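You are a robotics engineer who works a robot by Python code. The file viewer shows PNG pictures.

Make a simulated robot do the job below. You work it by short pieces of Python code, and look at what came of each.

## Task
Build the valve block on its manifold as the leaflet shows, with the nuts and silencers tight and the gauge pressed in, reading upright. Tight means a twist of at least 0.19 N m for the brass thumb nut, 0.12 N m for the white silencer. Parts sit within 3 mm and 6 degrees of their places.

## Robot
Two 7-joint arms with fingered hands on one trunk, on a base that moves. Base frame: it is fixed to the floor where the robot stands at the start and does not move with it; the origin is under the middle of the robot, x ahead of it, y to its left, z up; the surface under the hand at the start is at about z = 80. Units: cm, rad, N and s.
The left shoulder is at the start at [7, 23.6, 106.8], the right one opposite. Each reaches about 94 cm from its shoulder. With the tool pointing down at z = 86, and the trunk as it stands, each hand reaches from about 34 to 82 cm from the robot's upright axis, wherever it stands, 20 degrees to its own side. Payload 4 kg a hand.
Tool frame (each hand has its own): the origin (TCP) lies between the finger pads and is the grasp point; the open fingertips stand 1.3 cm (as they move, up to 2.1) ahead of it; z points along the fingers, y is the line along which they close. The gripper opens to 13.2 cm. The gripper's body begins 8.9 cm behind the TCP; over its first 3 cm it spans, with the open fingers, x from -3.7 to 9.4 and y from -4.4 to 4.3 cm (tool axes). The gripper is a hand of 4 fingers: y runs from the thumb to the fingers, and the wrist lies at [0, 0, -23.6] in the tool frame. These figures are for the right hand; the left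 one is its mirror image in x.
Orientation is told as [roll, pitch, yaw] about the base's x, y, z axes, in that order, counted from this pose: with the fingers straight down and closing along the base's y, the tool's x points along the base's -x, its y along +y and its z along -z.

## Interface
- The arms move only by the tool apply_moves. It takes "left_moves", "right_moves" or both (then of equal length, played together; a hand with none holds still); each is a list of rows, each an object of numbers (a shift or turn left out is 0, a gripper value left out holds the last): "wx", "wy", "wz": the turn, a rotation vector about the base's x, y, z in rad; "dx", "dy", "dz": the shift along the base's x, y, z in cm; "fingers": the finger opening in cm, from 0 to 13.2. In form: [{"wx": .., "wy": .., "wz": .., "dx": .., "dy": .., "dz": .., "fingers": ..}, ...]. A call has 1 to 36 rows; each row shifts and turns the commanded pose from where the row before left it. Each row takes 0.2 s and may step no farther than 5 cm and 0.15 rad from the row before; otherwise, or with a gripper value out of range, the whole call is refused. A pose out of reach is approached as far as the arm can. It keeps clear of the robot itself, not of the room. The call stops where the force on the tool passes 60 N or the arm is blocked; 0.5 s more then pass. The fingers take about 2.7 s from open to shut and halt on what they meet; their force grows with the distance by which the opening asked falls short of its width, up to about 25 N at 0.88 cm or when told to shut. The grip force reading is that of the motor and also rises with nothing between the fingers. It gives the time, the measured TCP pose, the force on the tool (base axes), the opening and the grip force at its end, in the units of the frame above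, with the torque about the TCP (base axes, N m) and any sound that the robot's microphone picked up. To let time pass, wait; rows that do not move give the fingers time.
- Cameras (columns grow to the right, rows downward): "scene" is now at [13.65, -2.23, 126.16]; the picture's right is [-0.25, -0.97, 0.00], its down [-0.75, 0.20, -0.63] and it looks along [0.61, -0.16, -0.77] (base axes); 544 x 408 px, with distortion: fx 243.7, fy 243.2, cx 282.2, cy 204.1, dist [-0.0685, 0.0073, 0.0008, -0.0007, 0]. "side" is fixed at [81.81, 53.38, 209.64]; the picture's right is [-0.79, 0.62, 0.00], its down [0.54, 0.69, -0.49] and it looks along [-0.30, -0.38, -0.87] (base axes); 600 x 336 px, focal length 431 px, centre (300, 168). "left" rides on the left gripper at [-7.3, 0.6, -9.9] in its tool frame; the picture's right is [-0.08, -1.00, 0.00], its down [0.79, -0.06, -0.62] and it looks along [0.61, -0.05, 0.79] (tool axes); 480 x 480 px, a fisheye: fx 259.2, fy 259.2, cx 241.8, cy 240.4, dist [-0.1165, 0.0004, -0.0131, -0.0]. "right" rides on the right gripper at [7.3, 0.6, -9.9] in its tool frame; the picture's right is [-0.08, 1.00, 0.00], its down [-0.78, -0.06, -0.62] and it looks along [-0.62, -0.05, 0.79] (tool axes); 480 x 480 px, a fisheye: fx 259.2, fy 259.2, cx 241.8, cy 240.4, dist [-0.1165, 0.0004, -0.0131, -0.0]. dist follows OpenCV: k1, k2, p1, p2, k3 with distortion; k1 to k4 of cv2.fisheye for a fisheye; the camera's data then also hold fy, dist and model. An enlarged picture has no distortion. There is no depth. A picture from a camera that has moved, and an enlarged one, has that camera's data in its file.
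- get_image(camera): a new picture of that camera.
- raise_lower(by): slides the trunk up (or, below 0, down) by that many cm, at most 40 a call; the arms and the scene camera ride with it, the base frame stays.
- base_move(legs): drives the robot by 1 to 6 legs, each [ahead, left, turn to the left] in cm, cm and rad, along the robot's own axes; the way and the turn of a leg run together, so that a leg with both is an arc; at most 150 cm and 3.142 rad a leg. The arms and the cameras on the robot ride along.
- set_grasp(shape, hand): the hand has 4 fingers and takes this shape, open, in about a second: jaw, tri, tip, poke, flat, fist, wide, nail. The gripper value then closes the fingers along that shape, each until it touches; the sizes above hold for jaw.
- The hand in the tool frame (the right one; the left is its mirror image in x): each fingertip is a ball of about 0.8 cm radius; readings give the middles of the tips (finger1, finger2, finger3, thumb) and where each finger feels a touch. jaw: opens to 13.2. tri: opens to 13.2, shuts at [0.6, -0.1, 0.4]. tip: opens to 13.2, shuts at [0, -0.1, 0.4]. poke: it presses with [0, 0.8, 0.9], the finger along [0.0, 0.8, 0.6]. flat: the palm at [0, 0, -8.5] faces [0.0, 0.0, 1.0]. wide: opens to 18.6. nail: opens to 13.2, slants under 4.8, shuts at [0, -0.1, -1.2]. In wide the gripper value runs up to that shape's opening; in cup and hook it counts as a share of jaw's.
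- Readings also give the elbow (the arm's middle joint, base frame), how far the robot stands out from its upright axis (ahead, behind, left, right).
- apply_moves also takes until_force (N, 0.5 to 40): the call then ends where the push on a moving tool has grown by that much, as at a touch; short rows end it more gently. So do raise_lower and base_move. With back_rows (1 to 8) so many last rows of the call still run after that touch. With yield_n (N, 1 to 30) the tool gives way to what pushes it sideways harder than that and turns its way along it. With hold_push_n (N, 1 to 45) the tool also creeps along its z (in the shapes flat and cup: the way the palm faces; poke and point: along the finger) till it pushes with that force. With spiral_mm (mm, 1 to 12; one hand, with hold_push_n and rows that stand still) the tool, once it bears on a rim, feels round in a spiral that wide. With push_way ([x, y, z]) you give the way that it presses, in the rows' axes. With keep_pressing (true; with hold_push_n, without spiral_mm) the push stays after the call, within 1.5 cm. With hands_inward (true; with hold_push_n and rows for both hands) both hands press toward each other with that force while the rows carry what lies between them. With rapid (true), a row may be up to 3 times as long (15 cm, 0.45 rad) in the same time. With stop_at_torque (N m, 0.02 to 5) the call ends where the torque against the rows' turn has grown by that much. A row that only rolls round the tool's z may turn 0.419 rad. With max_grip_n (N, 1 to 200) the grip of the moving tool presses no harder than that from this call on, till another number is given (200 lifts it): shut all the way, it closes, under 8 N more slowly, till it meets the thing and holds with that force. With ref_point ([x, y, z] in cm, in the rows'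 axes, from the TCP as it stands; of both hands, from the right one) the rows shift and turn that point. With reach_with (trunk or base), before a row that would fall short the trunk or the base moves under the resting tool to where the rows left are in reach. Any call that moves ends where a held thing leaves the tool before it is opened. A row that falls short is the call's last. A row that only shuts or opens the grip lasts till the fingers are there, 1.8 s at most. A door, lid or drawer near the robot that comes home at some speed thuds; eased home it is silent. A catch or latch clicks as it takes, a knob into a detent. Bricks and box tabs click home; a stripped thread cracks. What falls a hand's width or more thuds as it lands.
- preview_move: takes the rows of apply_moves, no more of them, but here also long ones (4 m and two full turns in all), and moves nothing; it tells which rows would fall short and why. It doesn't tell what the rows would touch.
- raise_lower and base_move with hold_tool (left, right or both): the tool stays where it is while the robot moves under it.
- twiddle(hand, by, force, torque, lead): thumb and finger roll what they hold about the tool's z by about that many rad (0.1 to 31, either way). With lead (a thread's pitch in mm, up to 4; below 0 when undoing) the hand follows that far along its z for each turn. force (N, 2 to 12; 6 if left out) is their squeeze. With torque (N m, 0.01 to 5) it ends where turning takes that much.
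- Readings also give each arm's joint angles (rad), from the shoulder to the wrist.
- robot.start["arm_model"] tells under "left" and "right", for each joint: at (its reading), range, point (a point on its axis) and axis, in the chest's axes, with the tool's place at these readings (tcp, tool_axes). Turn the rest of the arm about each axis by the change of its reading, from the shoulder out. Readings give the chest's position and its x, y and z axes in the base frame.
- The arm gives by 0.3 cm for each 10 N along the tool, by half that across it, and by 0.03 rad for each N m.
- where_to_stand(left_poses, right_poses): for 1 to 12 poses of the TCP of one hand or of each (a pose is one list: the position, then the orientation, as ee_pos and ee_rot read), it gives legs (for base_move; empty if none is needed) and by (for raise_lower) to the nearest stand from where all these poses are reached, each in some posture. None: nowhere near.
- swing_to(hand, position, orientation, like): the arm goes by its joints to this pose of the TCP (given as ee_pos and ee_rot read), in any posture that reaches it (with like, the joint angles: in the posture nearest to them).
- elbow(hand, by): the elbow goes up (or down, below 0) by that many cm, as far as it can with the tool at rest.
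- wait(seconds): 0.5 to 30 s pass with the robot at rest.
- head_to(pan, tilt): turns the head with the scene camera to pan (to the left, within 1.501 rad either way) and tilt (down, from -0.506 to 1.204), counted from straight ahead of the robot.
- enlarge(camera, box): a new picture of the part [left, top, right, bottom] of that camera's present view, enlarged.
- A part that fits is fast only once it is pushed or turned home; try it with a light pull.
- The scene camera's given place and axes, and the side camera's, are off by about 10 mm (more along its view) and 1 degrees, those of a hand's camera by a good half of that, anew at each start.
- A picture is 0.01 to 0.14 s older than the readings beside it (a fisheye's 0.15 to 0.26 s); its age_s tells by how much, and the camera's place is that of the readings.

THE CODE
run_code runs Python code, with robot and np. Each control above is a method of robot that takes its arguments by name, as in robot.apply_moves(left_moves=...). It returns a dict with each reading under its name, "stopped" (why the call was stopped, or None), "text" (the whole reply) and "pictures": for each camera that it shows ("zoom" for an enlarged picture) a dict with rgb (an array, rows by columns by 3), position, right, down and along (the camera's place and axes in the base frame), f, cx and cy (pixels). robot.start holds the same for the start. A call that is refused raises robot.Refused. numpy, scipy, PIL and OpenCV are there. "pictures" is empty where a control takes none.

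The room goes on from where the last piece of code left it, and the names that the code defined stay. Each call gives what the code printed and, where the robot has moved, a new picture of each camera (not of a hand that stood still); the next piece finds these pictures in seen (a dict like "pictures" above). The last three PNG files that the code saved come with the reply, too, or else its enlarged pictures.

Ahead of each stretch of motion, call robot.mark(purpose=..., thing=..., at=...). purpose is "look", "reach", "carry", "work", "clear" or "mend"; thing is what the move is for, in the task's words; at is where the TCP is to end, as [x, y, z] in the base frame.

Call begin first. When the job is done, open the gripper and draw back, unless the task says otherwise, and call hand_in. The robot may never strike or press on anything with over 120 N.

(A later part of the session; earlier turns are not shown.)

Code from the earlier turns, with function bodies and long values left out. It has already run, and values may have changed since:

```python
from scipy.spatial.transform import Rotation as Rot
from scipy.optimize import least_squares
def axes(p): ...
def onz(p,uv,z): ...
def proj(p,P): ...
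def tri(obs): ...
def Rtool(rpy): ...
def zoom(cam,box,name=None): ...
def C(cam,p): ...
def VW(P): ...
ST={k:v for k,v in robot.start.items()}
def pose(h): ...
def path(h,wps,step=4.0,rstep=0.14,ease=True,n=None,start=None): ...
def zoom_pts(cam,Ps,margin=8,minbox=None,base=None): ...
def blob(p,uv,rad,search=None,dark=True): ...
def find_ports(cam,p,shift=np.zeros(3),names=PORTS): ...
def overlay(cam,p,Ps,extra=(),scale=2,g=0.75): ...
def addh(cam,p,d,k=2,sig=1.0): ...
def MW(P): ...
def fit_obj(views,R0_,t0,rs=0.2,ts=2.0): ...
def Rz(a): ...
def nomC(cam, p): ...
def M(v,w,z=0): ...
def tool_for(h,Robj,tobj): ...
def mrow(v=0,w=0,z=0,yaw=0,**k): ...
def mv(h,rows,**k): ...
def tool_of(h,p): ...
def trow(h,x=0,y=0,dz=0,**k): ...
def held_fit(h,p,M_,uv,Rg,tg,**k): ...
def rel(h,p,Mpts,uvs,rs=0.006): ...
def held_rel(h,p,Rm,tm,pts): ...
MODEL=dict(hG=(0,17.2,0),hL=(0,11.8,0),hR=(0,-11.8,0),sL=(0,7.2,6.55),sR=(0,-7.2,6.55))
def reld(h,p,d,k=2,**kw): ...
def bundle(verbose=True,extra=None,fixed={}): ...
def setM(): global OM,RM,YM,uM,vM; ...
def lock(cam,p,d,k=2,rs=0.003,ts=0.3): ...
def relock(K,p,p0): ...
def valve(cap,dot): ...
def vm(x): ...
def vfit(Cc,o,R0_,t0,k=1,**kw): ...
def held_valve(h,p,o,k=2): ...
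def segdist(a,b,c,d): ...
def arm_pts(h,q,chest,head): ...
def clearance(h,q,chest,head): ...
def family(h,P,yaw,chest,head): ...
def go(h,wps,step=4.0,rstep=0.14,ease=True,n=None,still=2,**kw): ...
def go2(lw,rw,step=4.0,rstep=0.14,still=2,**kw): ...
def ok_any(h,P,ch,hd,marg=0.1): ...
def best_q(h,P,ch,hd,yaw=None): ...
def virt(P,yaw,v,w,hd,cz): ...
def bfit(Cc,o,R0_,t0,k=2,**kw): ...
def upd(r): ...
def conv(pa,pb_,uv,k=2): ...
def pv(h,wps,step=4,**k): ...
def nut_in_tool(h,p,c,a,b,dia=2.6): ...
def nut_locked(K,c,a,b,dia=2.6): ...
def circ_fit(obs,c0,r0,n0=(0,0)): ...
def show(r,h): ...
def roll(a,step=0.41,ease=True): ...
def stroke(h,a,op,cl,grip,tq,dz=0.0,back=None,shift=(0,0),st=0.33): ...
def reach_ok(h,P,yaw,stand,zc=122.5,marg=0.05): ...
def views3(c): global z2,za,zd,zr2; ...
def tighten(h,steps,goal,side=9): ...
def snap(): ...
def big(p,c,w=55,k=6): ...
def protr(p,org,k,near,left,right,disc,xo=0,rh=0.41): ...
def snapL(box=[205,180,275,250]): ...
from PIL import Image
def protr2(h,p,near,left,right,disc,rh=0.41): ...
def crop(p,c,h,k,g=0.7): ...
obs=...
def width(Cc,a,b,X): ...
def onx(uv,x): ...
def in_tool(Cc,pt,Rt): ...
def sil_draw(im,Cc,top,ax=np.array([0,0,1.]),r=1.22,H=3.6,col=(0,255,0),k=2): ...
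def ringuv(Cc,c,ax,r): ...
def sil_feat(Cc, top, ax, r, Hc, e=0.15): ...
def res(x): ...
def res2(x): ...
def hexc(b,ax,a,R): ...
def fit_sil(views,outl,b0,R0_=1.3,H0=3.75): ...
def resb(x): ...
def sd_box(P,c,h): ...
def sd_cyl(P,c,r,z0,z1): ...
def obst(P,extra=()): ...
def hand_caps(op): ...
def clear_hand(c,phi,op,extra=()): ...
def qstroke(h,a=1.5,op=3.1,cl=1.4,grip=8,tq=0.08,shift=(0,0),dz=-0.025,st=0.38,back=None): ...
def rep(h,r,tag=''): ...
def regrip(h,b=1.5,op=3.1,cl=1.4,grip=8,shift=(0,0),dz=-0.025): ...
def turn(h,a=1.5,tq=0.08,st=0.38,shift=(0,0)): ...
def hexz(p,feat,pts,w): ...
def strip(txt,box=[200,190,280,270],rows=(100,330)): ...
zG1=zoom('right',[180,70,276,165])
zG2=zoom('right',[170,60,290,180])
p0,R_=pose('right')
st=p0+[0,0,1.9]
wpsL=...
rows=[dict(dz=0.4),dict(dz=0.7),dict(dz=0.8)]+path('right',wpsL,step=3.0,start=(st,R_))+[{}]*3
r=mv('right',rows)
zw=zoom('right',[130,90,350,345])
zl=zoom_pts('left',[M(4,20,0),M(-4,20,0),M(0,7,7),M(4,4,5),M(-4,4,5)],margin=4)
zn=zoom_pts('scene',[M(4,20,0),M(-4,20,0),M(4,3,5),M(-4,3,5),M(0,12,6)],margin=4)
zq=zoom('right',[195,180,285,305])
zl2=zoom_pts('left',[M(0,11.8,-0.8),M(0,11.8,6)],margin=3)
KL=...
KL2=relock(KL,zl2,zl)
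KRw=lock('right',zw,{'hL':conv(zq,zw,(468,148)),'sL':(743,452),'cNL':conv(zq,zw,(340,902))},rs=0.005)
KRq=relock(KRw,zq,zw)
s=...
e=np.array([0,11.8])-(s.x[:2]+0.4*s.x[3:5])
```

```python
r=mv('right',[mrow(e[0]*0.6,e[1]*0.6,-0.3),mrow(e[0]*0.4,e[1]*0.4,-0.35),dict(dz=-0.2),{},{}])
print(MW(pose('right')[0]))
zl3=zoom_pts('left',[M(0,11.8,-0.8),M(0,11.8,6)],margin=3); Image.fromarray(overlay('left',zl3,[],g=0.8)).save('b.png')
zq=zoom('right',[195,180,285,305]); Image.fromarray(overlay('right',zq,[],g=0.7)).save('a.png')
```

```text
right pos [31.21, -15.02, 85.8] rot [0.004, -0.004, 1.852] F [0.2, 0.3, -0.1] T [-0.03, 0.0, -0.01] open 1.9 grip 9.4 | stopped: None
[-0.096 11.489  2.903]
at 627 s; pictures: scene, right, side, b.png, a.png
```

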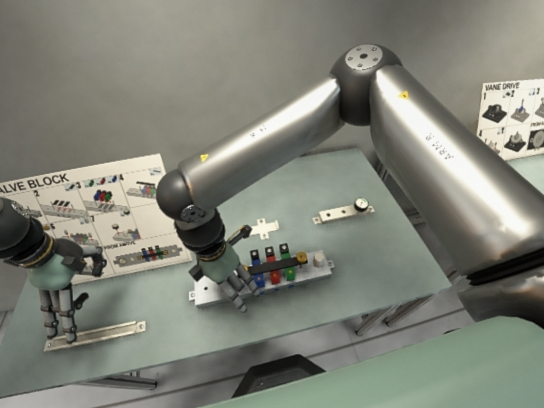

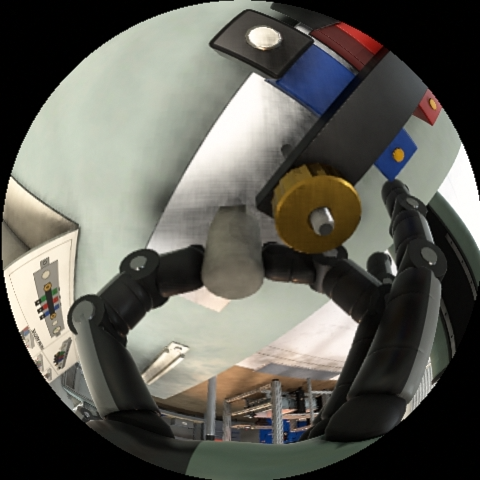

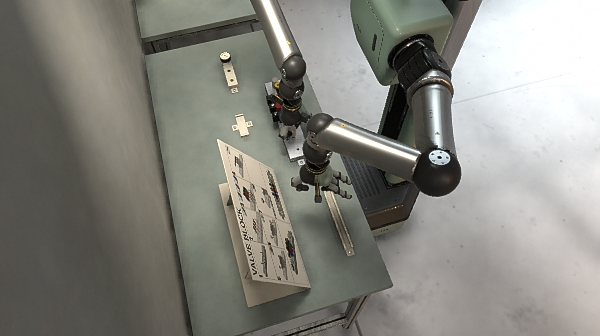

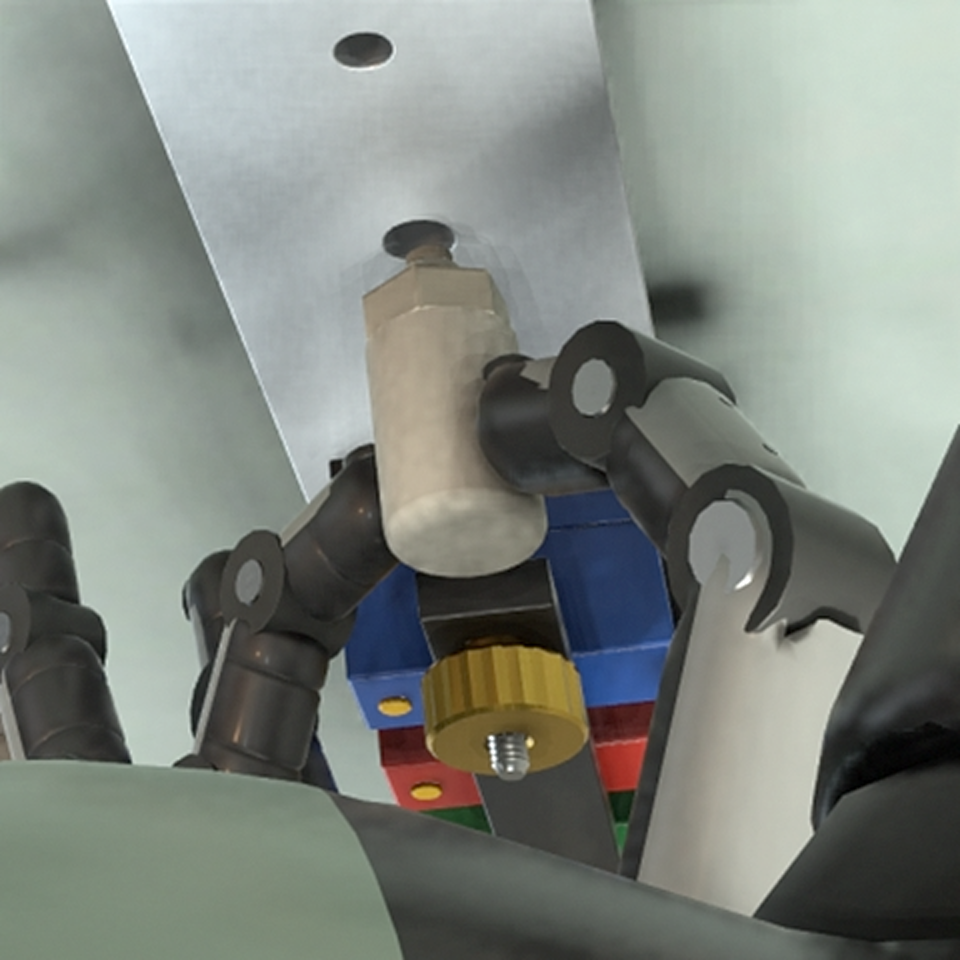

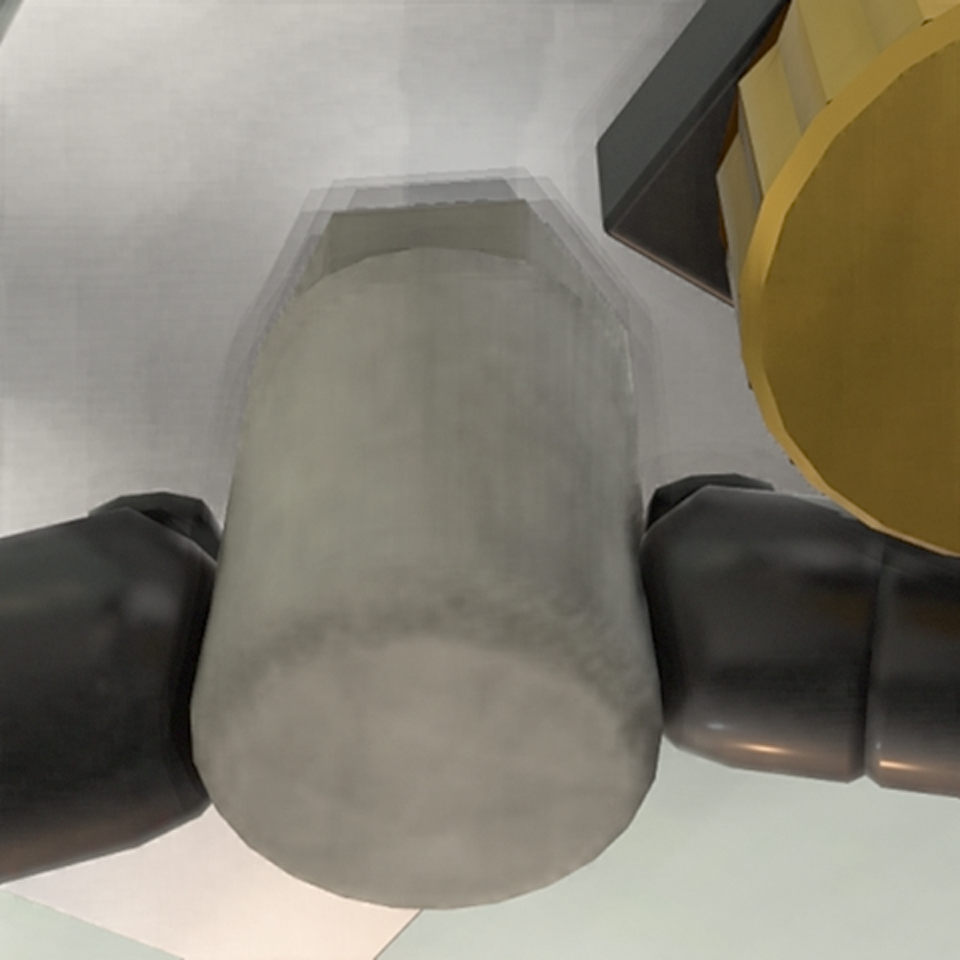

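```python
zw2=zoom('right',[130,90,350,345]); Image.fromarray(overlay('right',zw2,[],g=0.8)).save('a.png')
```

```text
at 627 s; pictures: a.png
```

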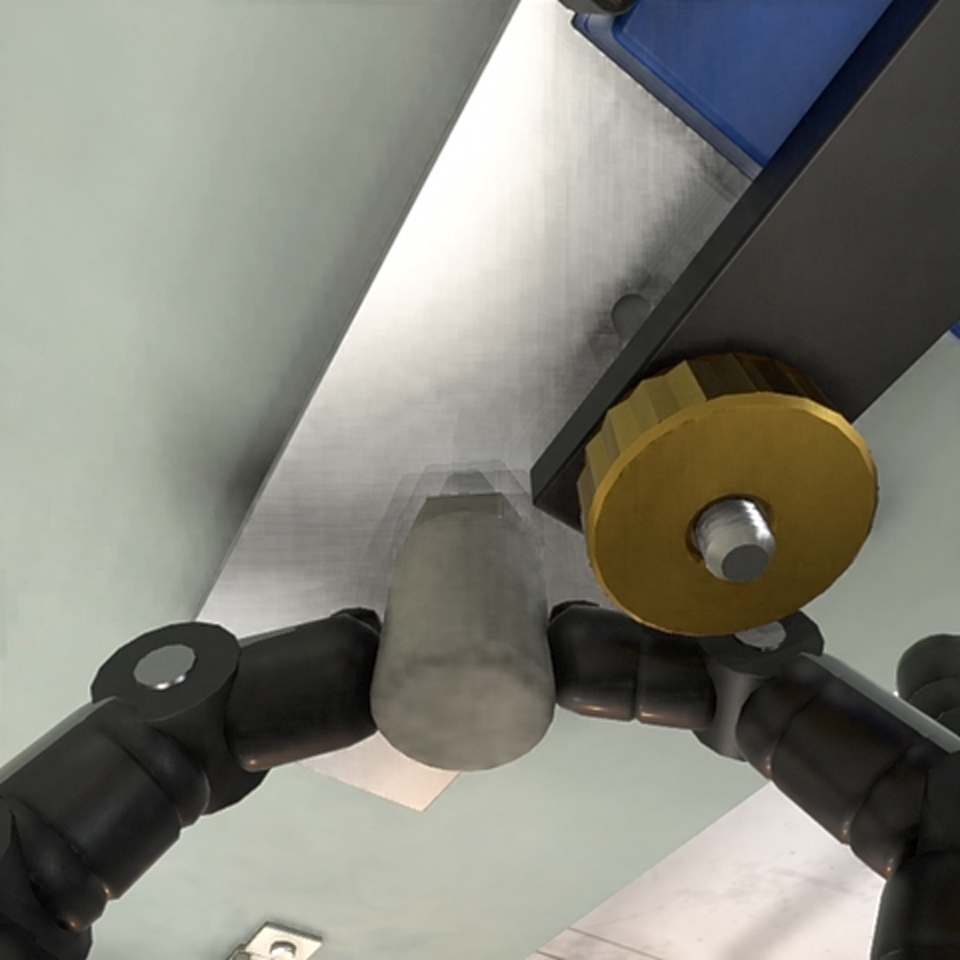

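```python
KL3=lock('left',zl3,{'hG':(363,50),'hL':(419,240),'sL':(511,772),'bd':(394,707),'rd':(426,792)},rs=0.01)
# same rotation as in the previous lock, translation free
def lock_t(cam,p,K0,d,R_from):
    A=axes(K0); 
    P=np.array([MODEL[n] if isinstance(n,str) else n for n in d],float); uv=np.array(list(d.values()),float)/2
    def mk(x):
        q=dict(K0); q.update(f=p['f'],cx=p['cx'],cy=p['cy']); B=Rot.from_rotvec(x[3:]).as_matrix()@A; q['right'],q['down'],q['along']=B.T; q['position']=K0['position']+x[:3]; return q
    s=least_squares(lambda x:np.r_[(proj(mk(x),P)-uv).ravel()/0.7,x[3:]/0.002],np.zeros(6)); print('moved',s.x.round(3),s.fun.round(1)); return mk(s.x)
KRw2=lock_t('right',zw2,KRw,{'sL':(744,563),'cNL':(421,812)},None)
KRq2=relock(KRw2,zq,zw2)
s=fit_sil([(KRq2,[(330,213),(524,199)],3),(KL3,[(362,296),(412,264),(489,268)],2)],(KRq2,[909,191,663,248]),[0,11.8,1.1],R0_=1.247,H0=3.8); print(s.x.round(3),s.fun.round(1))
e=np.array([0,11.8])-(s.x[:2]+0.4*s.x[3:5]); print('corr',e)
if np.linalg.norm(e)<0.3:
    r=mv('right',[mrow(e[0]*0.8,e[1]*0.8,-0.05)]+[dict(dz=-0.18)]*6,until_force=2.5)
    print(MW(pose('right')[0]),r.get('right_touch'))
    zl3=zoom_pts('left',[M(0,11.8,-0.8),M(0,11.8,6)],margin=3); Image.fromarray(overlay('left',zl3,[],g=0.8)).save('b.png')
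    zq=zoom('right',[195,180,285,305]); Image.fromarray(overlay('right',zq,[],g=0.7)).save('a.png')
```

```text
left lock rms 0.44 [ 0.008  0.     0.003 -0.093 -0.175  0.378]
moved [ 0.171 -0.524 -0.987 -0.    -0.    -0.   ] [ 0.   0.  -0.1 -0.1 -0.  -0.  -0. ]
[ 0.121 11.664  1.067  0.009 -0.016  0.395  1.268  3.823] [-0.5  0.7  0.2  0.9 -1.  -0.4  0.2 -1.3 -0.5  0.4  1.4 -0.6  0.6 -2.6  0.3 -0.5  0.2  0.2]
corr [-0.124  0.143]
right pos [31.16, -14.78, 85.19] rot [0.004, -0.004, 1.852] F [1.4, 2.7, -0.2] T [-0.06, -0.01, 0.0] open 1.9 grip 10.0 | stopped: stopped in row 6 (right hand): the force on the tool changed by as much as was asked; the commanded pose now lies on the row's line, as far along as the tool got
[-0.229 11.694  2.293] [None, [0.08, 1.06, -1.05], None, [0.1, -1.47, -1.27]]
at 629 s; pictures: scene, right, side, b.png, a.png
```

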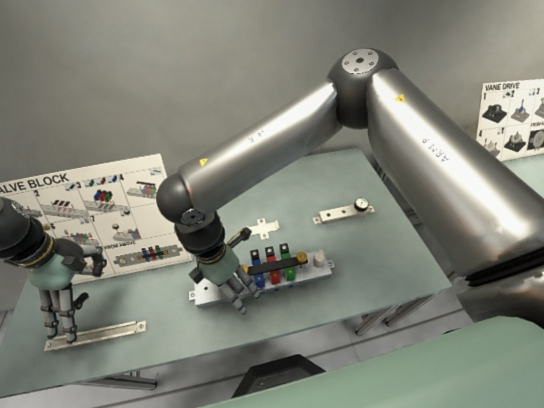

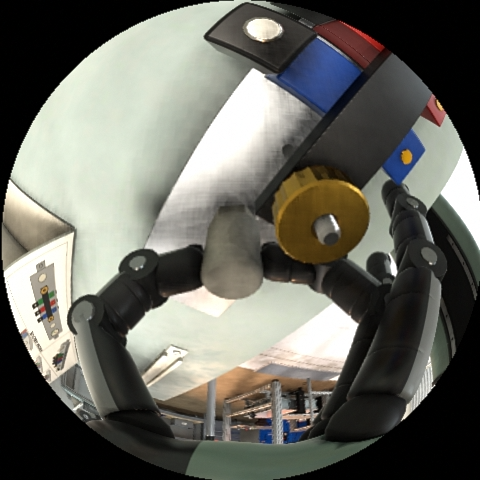

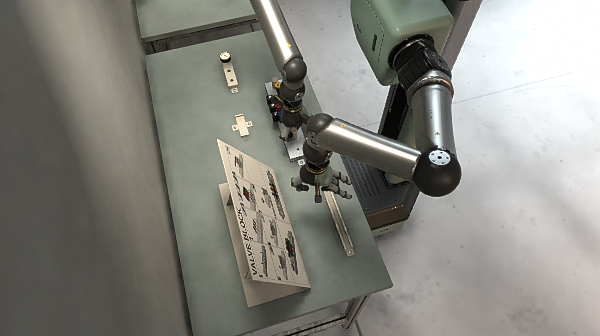

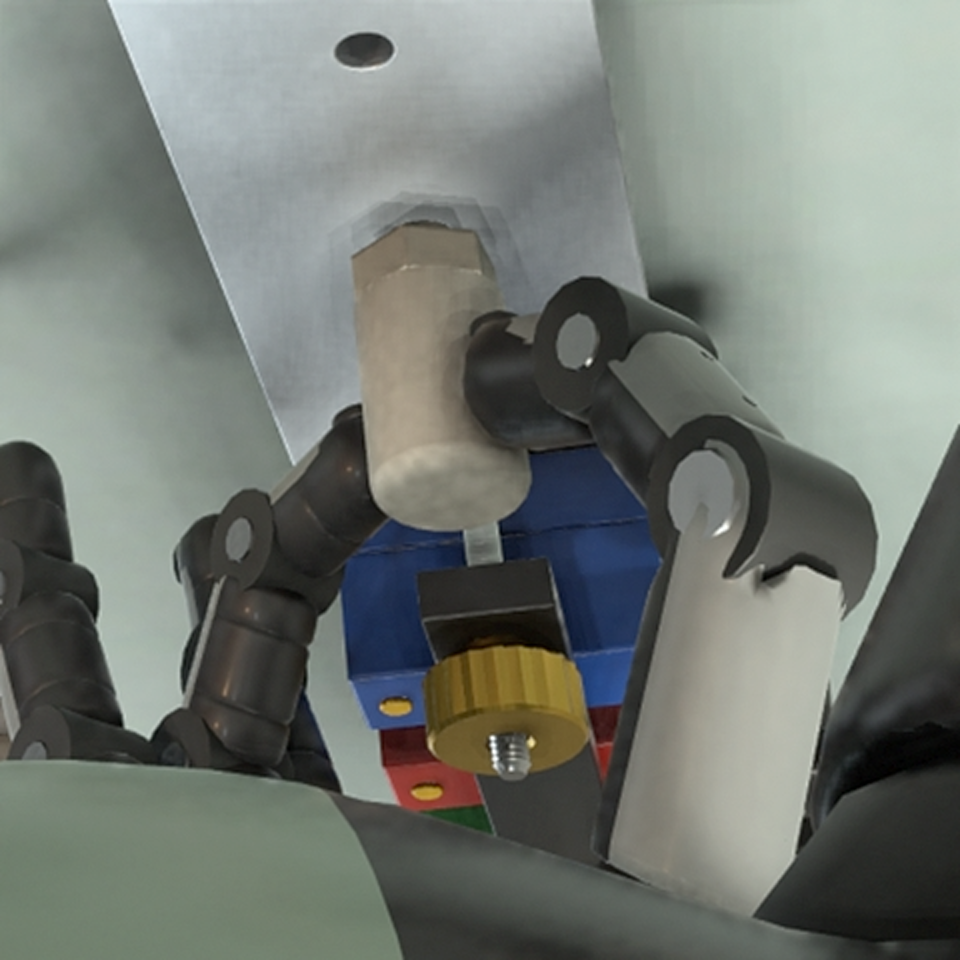

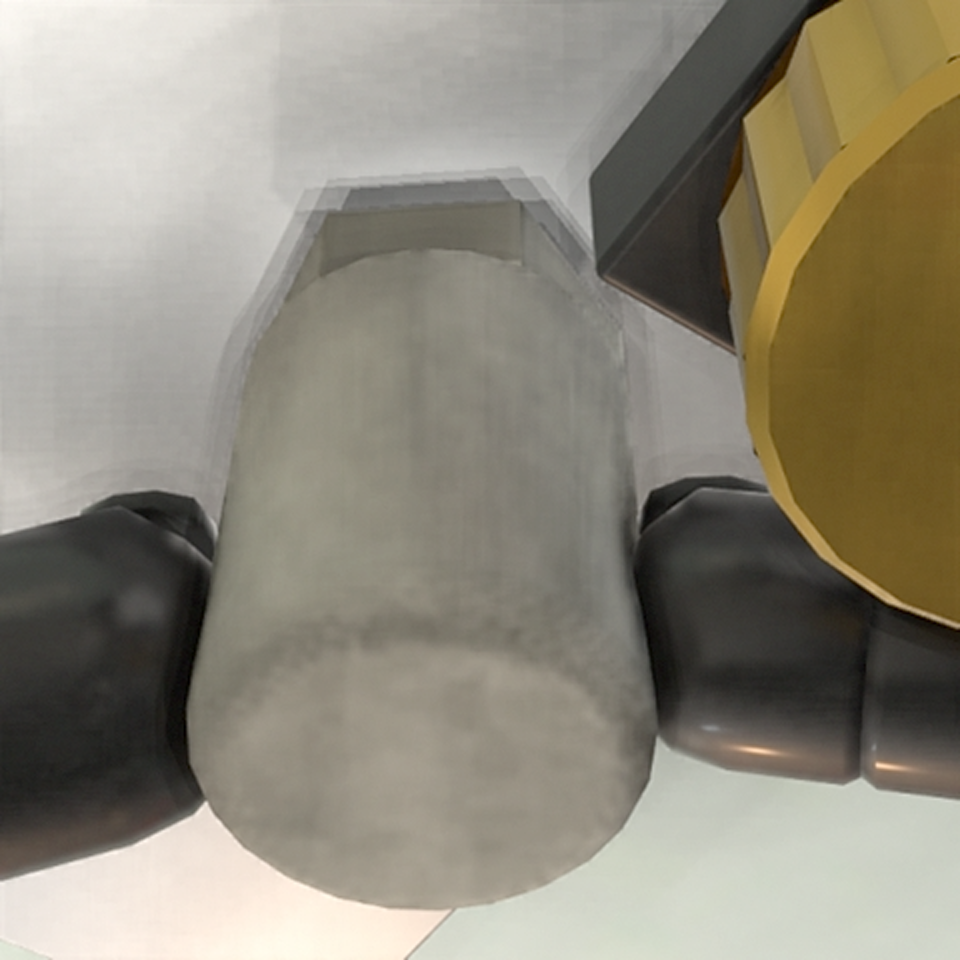

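```python
def hexzL(p,feat,pts):
    K=lock('left',p,feat,rs=0.01); best=None
    for a0 in (0.1,0.45,0.8):
        def resb(x):
            uv=proj(K,hexc(np.array(x[:3]),np.array([0,0,-1.]),x[3],1.26))*2; out=[]
            for q in pts: d=uv-np.array(q); out+=list(d[np.argmin((d**2).sum(1))]/2)
            return np.array(out+[x[0]/0.03,(x[1]-11.8)/0.01])
        s=least_squares(resb,[0.001,11.8,0.4,a0])
        if best is None or s.cost<best.cost: best=s
    return best.x.round(3),best.fun.round(1)
print(hexzL(zl3,{'hG':(364,50),'sL':(512,772),'bd':(395,707),'rd':(427,792)},[(352,257),(402,225),(478,230)]))
robot.mark(purpose='work',thing='second white silencer',at=[float(a) for a in M(-0.15,11.8,1.8)])
rows=roll(-1.48,0.3)
for q in rows: q.update({k:v/len(rows) for k,v in mrow(0.09,0.15,-0.06).items() if k!='wz'})
r=upd(robot.apply_moves(right_moves=rows,stop_at_torque=0.08)); rep('right',r,'first')
if not r['stopped'] and np.linalg.norm(r['right_wrist_force'])<7:
  for i in range(2):
    r=regrip('right',b=1.48,shift=(0.01,-0.08) if i==0 else (0,0),dz=-0.04,grip=9)
    if np.linalg.norm(r['right_wrist_force'])>6: break
    r=turn('right',a=1.48)
    if r['stopped'] or np.linalg.norm(r['right_wrist_force'])>7: break
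zl3=zoom_pts('left',[M(0,11.8,-0.8),M(0,11.8,6)],margin=3); Image.fromarray(overlay('left',zl3,[],g=0.8)).save('b.png')
zq=zoom('right',[190,180,290,310]); Image.fromarray(overlay('right',zq,[],g=0.7)).save('a.png')
```

```text
left lock rms 0.40 [ 0.008  0.     0.002 -0.089 -0.164  0.421]
(array([ 0.021, 11.8  ,  0.421,  0.408]), array([-0.6,  0.2,  0.4, -0.5, -0.6,  0.4,  0.7, -0. ]))
first t 630.5 yaw 0.372 Tz 0.03 F [ 2.2  4.  -1.1] pos [-0.06 12.    2.21] open 1.89 grip 10.1  []
  grip t 634.8 yaw 1.849 Tz -0.02 F [0.3 0.  0. ] pos [-0.18 11.54  2.11] open 2.0 grip 8.7  []
turn t 636.0 yaw 0.371 Tz 0.04 F [-1.8  3.   0.5] pos [-0.17 11.81  2.13] open 1.93 grip 9.5  []
  grip t 639.8 yaw 1.849 Tz 0.0 F [ 0.1  0.  -0.7] pos [-0.19 11.78  2.14] open 2.06 grip 8.6  []
turn t 641.0 yaw 0.362 Tz 0.02 F [0.1 2.  0.9] pos [-0.12 11.85  2.11] open 1.99 grip 8.9  []
at 641 s; pictures: scene, right, side, b.png, a.png
```

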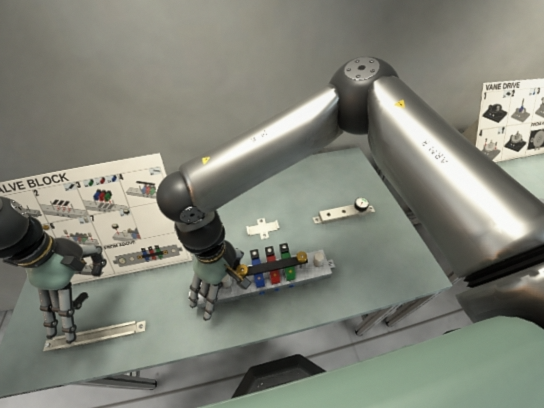

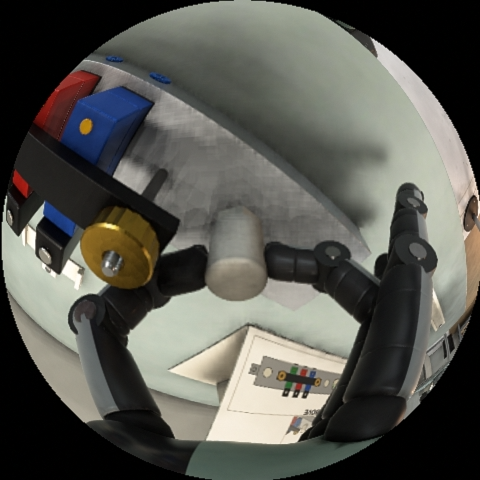

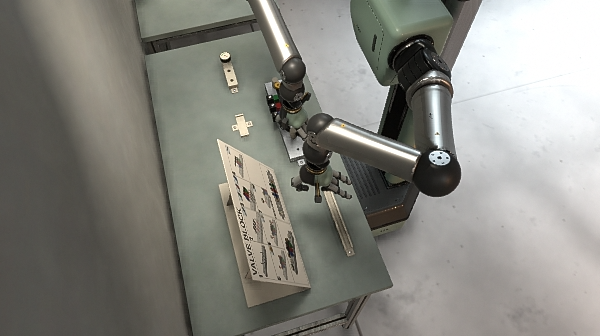

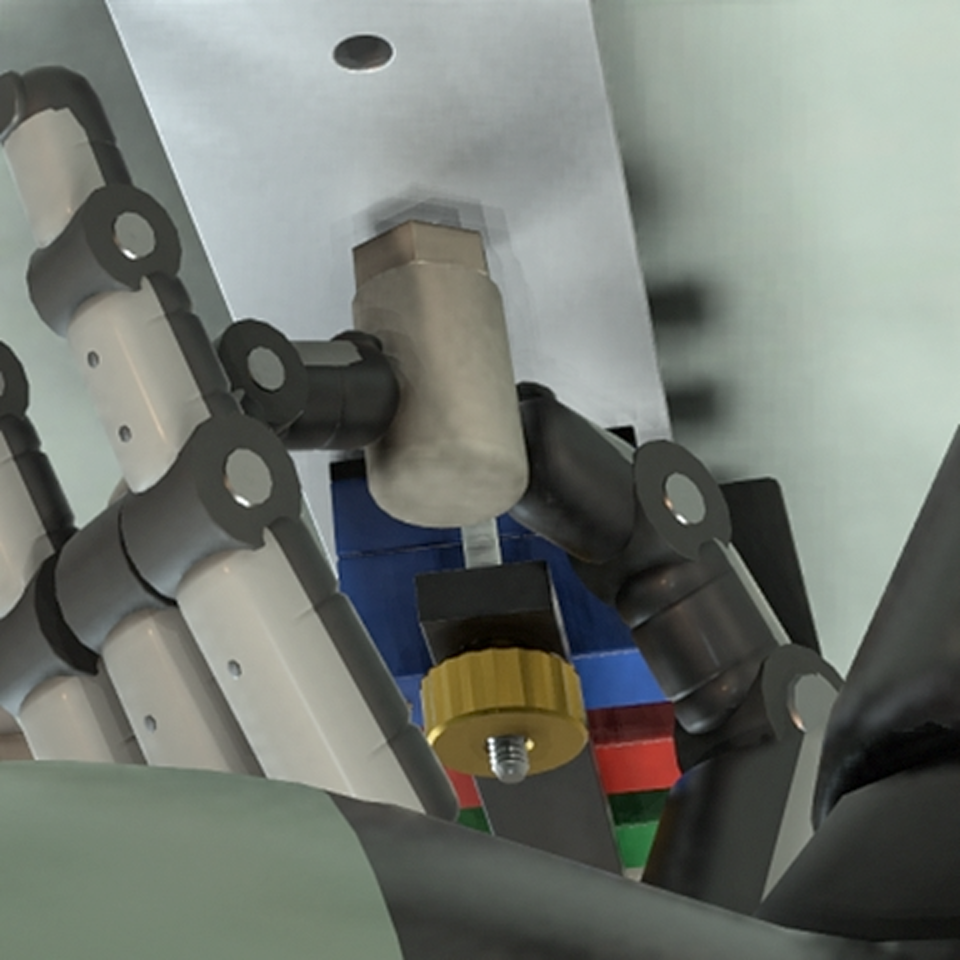

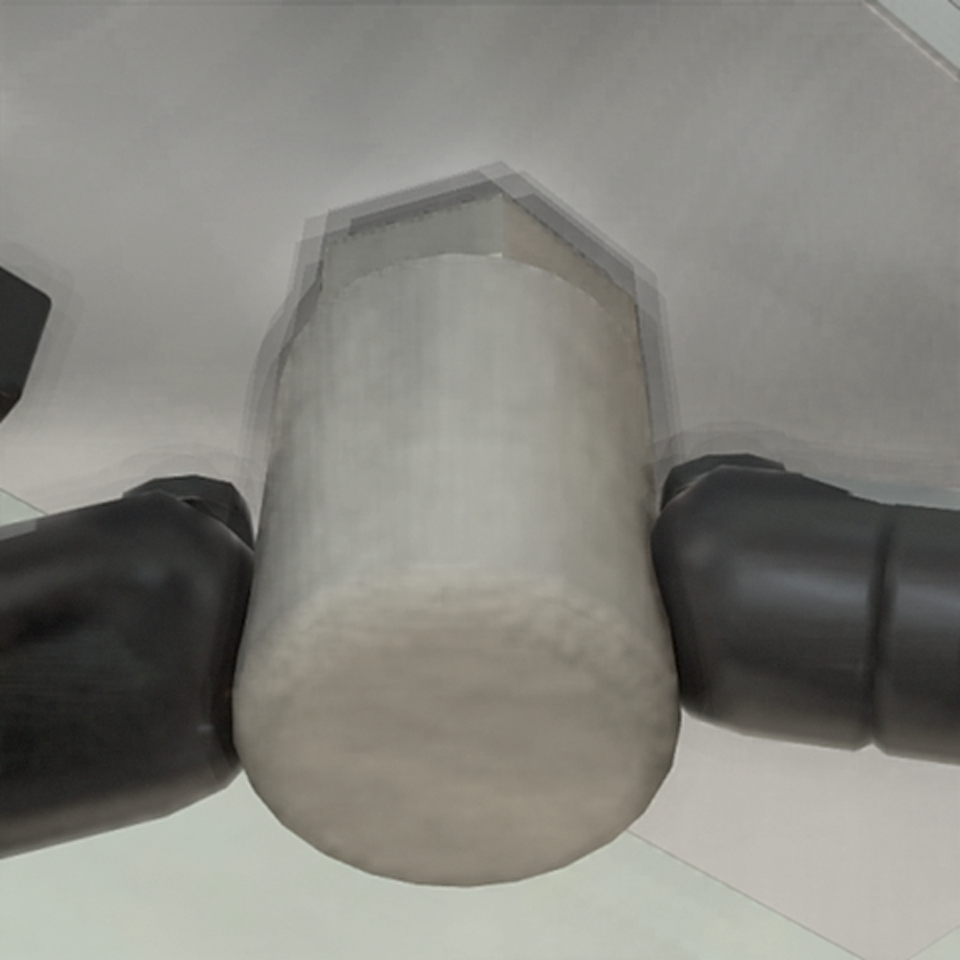

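```python
print(hexzL(zl3,{'hG':(362,52),'sL':(511,773)},[(353,250),(411,221),(481,232)]))
for i in range(9):
    r=regrip('right',b=1.48,shift=(-0.01,0.02) if i==0 else (0,0),dz=-0.03,grip=9)
    if np.linalg.norm(r['right_wrist_force'])>6: break
    r=turn('right',a=1.48,tq=0.07,st=0.38 if i<7 else 0.25)
    if r['stopped'] or np.linalg.norm(r['right_wrist_force'])>7 or r['right_ft_torque'][2]>0.07: break
zl3=zoom_pts('left',[M(0,11.8,-0.8),M(0,11.8,6)],margin=3); Image.fromarray(overlay('left',zl3,[],g=0.8)).save('b.png')
zq=zoom('right',[190,180,290,310]); Image.fromarray(overlay('right',zq,[],g=0.7)).save('a.png')
```

```text
left lock rms 0.03 [-0.001  0.002  0.001 -0.021 -0.067  0.033]
(array([ 0.016, 11.8  ,  0.381,  0.541]), array([-0.7, -0.1, -0.1, -0.3,  0.2,  0.4,  0.5, -0. ]))
  grip t 644.5 yaw 1.845 Tz 0.01 F [-0.4  0.3  0.5] pos [-0.13 11.72  2.01] open 2.0 grip 9.5  []
turn t 645.8 yaw 0.366 Tz 0.01 F [ 0.1  2.6 -0.1] pos [-0.07 11.79  2.04] open 1.94 grip 9.3  []
  grip t 649.3 yaw 1.847 Tz -0.02 F [-0.6 -0.2  0.1] pos [-0.14 11.73  1.9 ] open 2.07 grip 8.7  []
turn t 650.6 yaw 0.362 Tz 0.05 F [-2.7  0.   0. ] pos [-0.17 11.81  1.9 ] open 1.97 grip 9.2  []
  grip t 654.3 yaw 1.848 Tz 0.06 F [ 0.1 -0.1 -0.4] pos [-0.22 11.76  1.94] open 2.03 grip 8.5  []
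turn t 655.5 yaw 0.36 Tz 0.01 F [ 1.4  2.1 -0.3] pos [-0.09 11.79  1.84] open 1.94 grip 8.8  []
  grip t 659.0 yaw 1.849 Tz -0.03 F [-0.6 -0.7 -1. ] pos [-0.18 11.81  1.91] open 2.12 grip 9.0  []
turn t 660.4 yaw 0.361 Tz 0.02 F [-0.   2.  -0.2] pos [-0.01 11.89  1.95] open 2.01 grip 8.8  []
  grip t 663.9 yaw 1.85 Tz 0.01 F [ 1.2  0.9 -0.2] pos [-0.09 11.76  1.84] open 2.02 grip 8.9  []
turn t 665.1 yaw 0.364 Tz 0.03 F [0.9 2.3 0.2] pos [-0.16 11.84  1.85] open 1.93 grip 8.9  []
  grip t 668.6 yaw 1.853 Tz 0.0 F [-0.7 -0.7 -0.1] pos [-0.15 11.81  1.79] open 2.0 grip 8.6  []
turn t 669.9 yaw 0.365 Tz 0.04 F [ 1.8  2.8 -0.3] pos [ 0.07 11.92  1.81] open 1.93 grip 9.3  []
  grip t 673.4 yaw 1.85 Tz -0.01 F [-0.8  0.4 -0.1] pos [-0.16 11.76  1.79] open 2.09 grip 9.1  []
turn t 674.6 yaw 0.362 Tz 0.01 F [-2.6  3.2  0.2] pos [-0.09 11.91  1.79] open 1.96 grip 9.1  []
  grip t 678.4 yaw 1.848 Tz 0.0 F [0.1 0.3 0.4] pos [-0.23 11.66  1.71] open 2.05 grip 8.9  []
turn t 680.0 yaw 0.365 Tz 0.04 F [0.8 2.7 0.7] pos [-0.11 11.86  1.77] open 1.95 grip 8.9  []
  grip t 683.5 yaw 1.85 Tz 0.02 F [ 0.4  0.1 -0.5] pos [-0.19 11.7   1.66] open 2.06 grip 9.1  []
turn t 685.1 yaw 0.363 Tz 0.06 F [ 0.9  3.5 -0.3] pos [-0.21 11.72  1.65] open 1.96 grip 9.1  []
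at 685 s; pictures: scene, right, side, b.png, a.png
```

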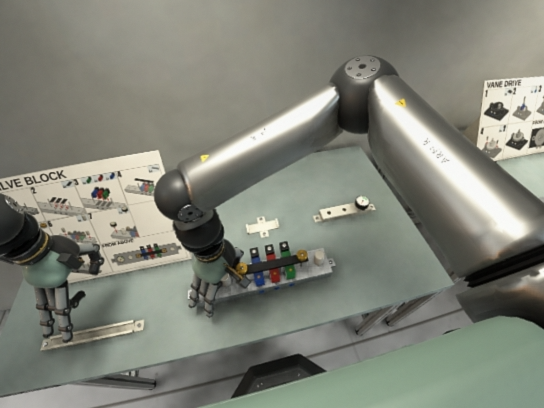

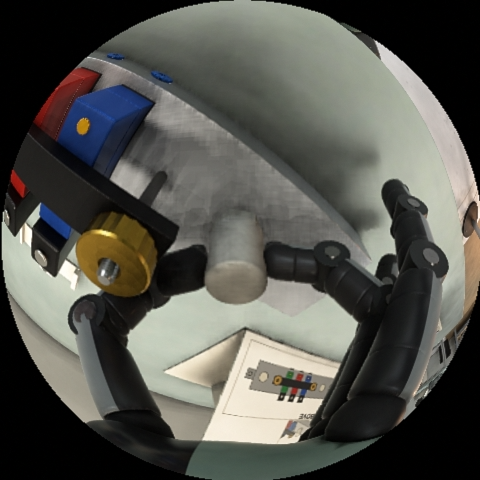

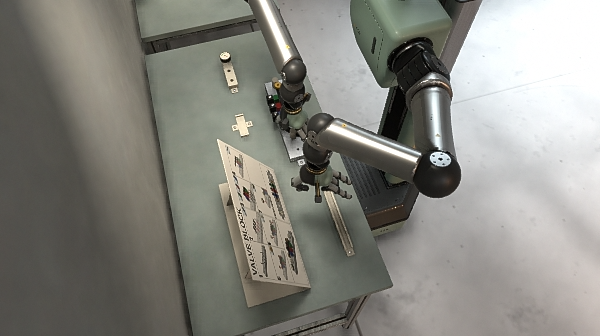

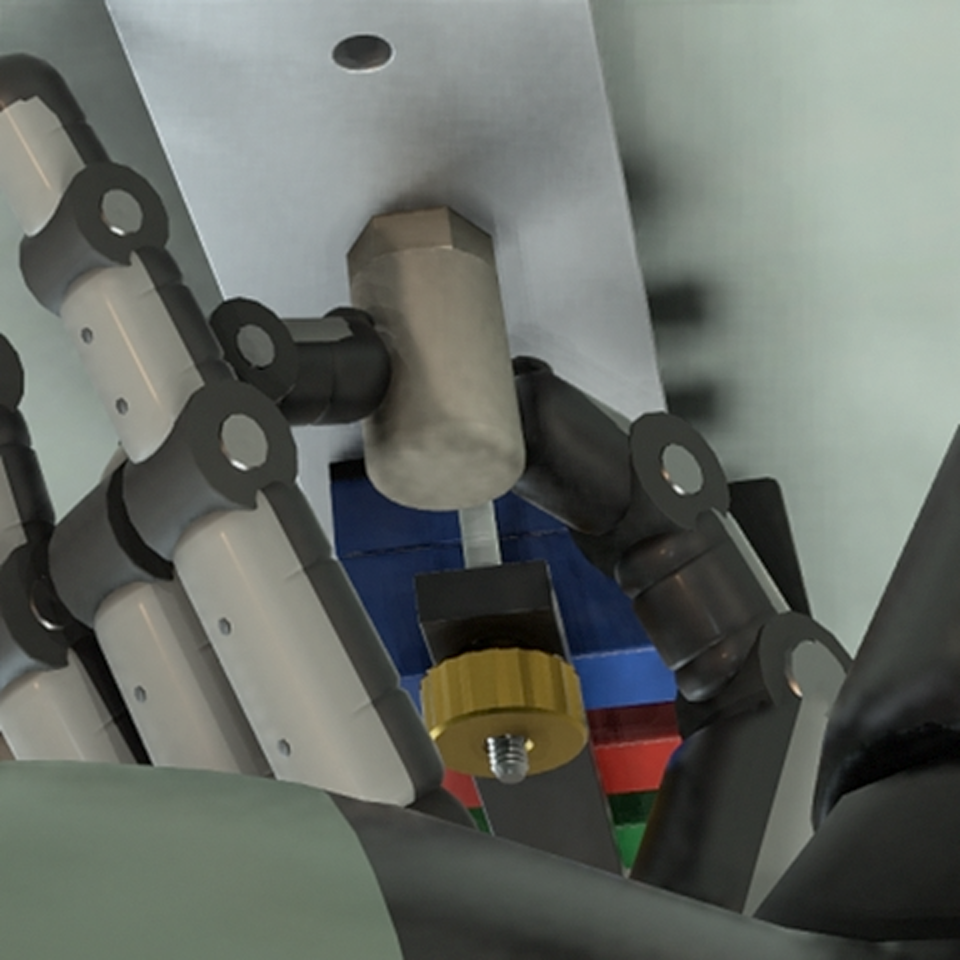

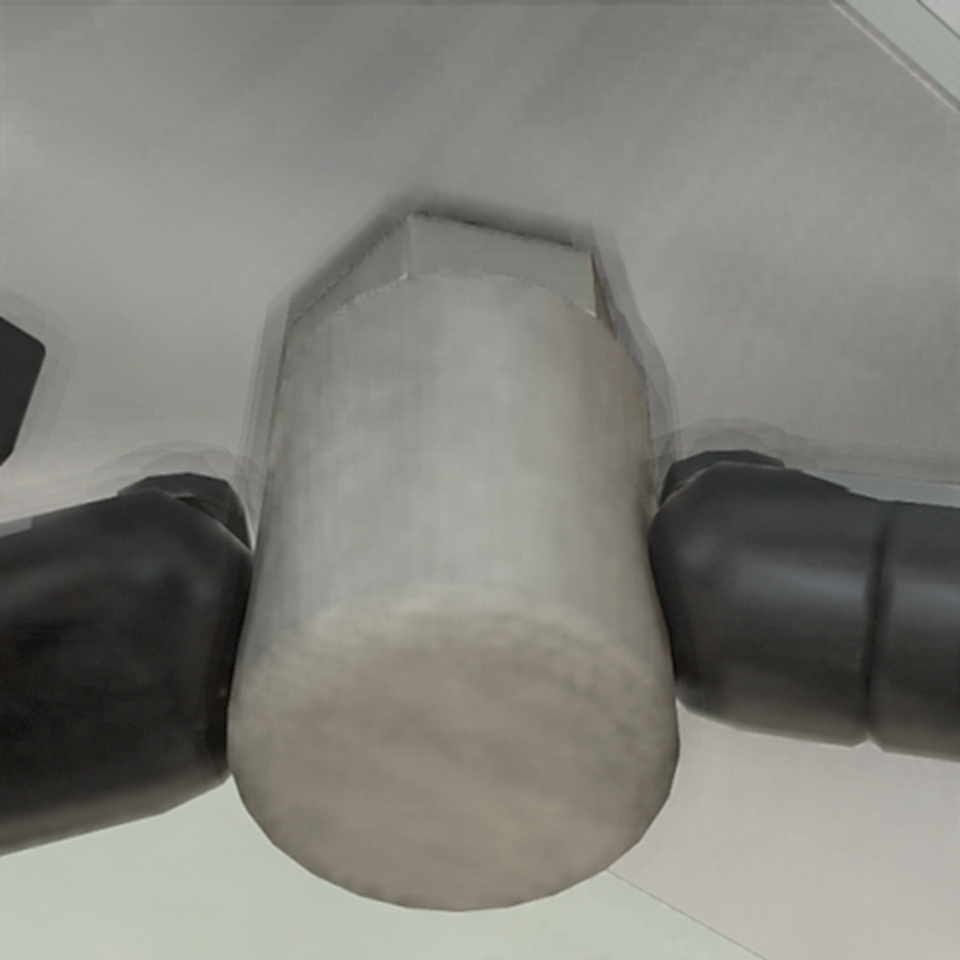

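```python
r=regrip('right',b=1.48,dz=0.08,grip=15,cl=0.8)
strips=[]
if np.linalg.norm(r['right_wrist_force'])<6:
    r=turn('right',a=1.25,tq=0.1,st=0.125)
    strip('start')
    for a in [0.07,0.05,0.05,0.05]:
        if ST['right_ee_rot'][2]-a<0.35: break
        r=tighten('right',[a],0.5); strip('%.2f Tz %.2f'%(r['right_ee_rot'][2],r['right_ft_torque'][2]))
        if r['right_ft_torque'][2]>=0.175 or np.linalg.norm(r['right_wrist_force'])>7: break
    Image.fromarray(np.vstack(strips)).save('a.png')
zl3=zoom_pts('left',[M(0,11.8,-0.8),M(0,11.8,6)],margin=3); Image.fromarray(overlay('left',zl3,[],g=0.8)).save('b.png')
```

```text
grip t 688.6 yaw 1.85 Tz 0.04 F [-1.3 -0.6  0.5] pos [-0.23 11.87  1.72] open 1.94 grip 15.4  []
turn t 691.4 yaw 0.64 Tz 0.05 F [0.2 2.  0.1] pos [-0.07 11.82  1.8 ] open 1.8 grip 14.9 stopped in row 10 (right hand): the torque grew by the amount asked; the commanded pose is []
yaw 0.579 Tz 0.18 F [-0.6  2.6  0.4] pos [-0.07 11.82  1.8 ] grip 15.0 open 1.8 [None, [-0.01, 1.19, -0.88], None, [-0.02, -1.28, -1.17]] [] None
at 692 s; pictures: scene, right, side, a.png, b.png
```

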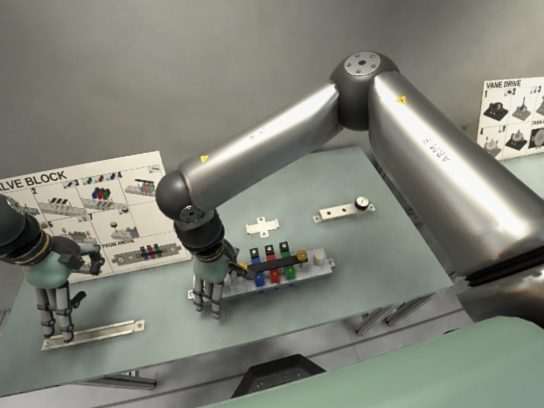

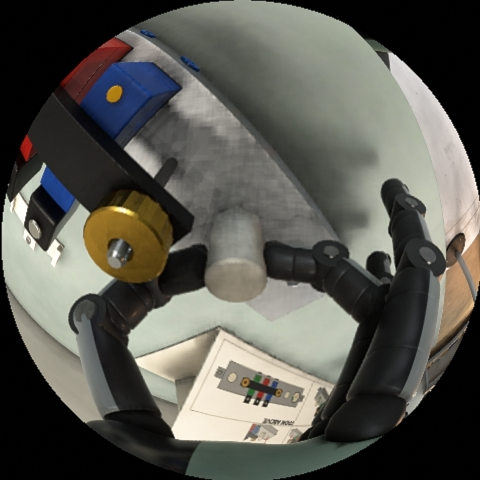

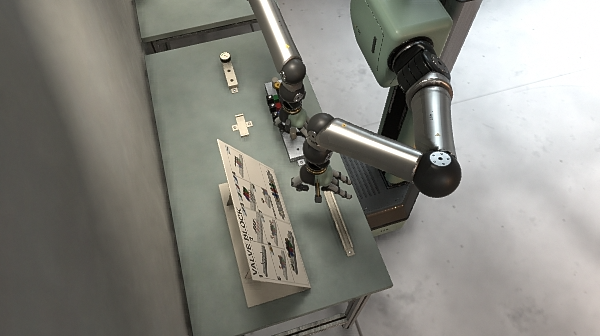

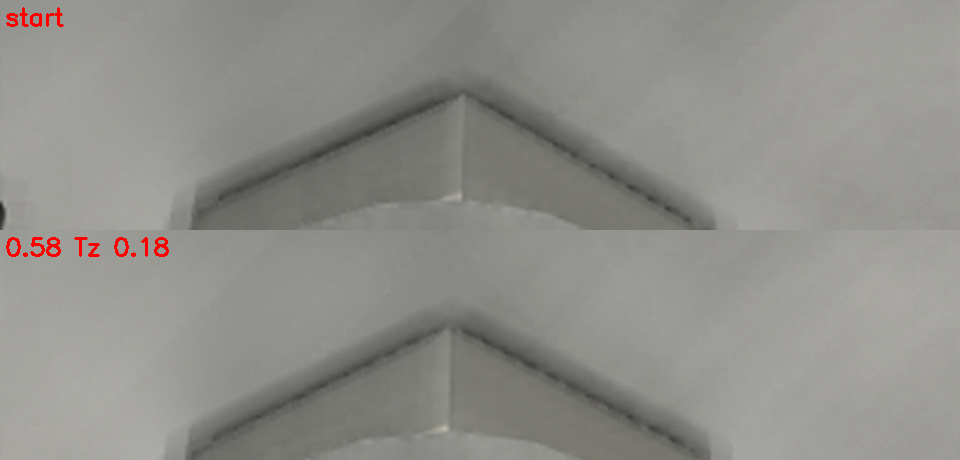

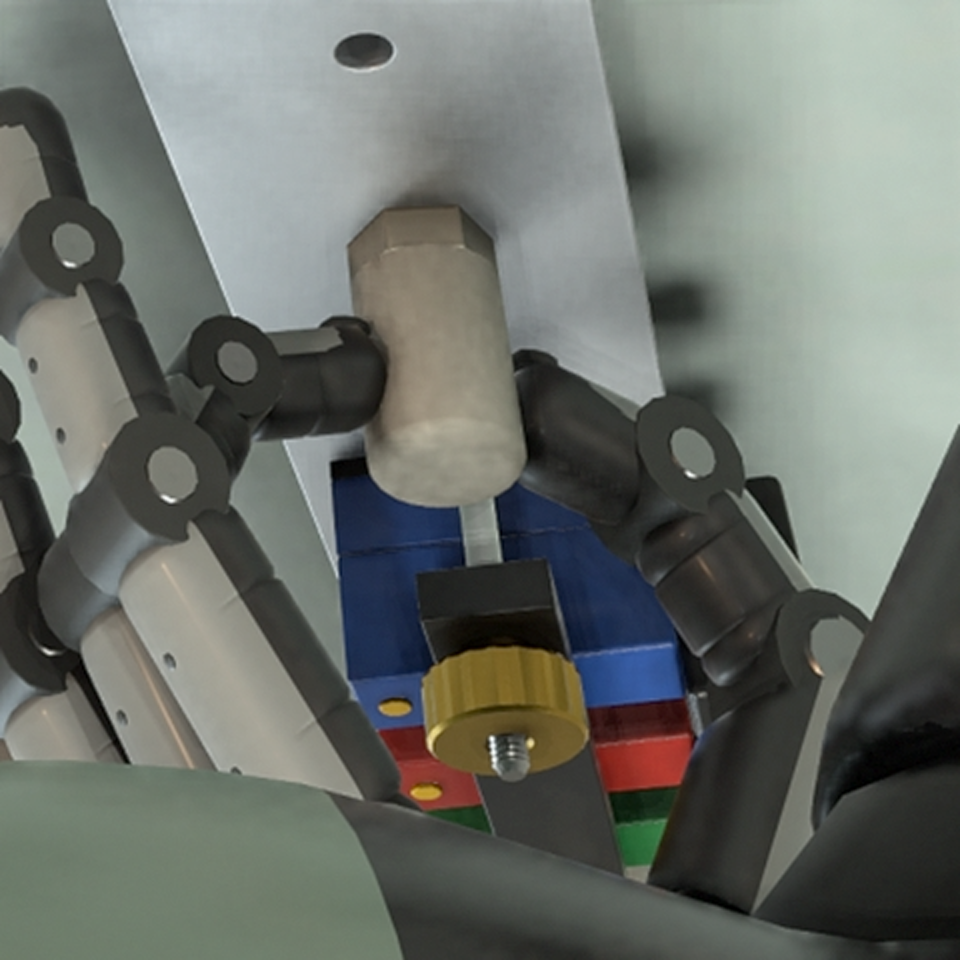

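```python
r=tighten('right',[0.04],0.5); strip('%.2f Tz %.2f'%(r['right_ee_rot'][2],r['right_ft_torque'][2]))
Image.fromarray(np.vstack(strips)).save('a.png')
# gauge place from the two hand pictures taken at the second silencer
o=[(C('right',zG1),(502/2,575/2)),(C('right',zG2),(472/2,703/2))]
X,e_=tri(o+obs['gauge'][:2]); print(X,np.round(e_,2),MW(X))
for z_,c,a,b in ((zG1,(502,575),(147,530),(857,540)),(zG2,(472,703),(118,640),(825,660))):
    Ct=in_tool(C('right',z_),*tool_of('right',z_))
    zt=0.881+1.05 if z_ is zG1 else -2.126+1.05
    P=onz(Ct,np.array(c)/2,zt); print(P,np.linalg.norm(onz(Ct,np.array(a)/2,zt+0.1)-onz(Ct,np.array(b)/2,zt+0.1)))
```

```text
yaw 0.542 Tz 0.22 F [ 0.2 -0.5  0. ] pos [-0.08 11.83  1.8 ] grip 14.8 open 1.8 [None, [0.0, 1.12, -1.02], None, [-0.05, -1.31, -1.26]] [] None
[ 29.736 -60.129  84.614] [0.08 0.09 0.07 0.05] [ 14.908 -31.077   1.716]
[5.566 0.095 1.931] 4.155267316669404
[ 5.455  0.122 -1.076] 4.101028734662415
at 693 s; pictures: scene, side, a.png
```

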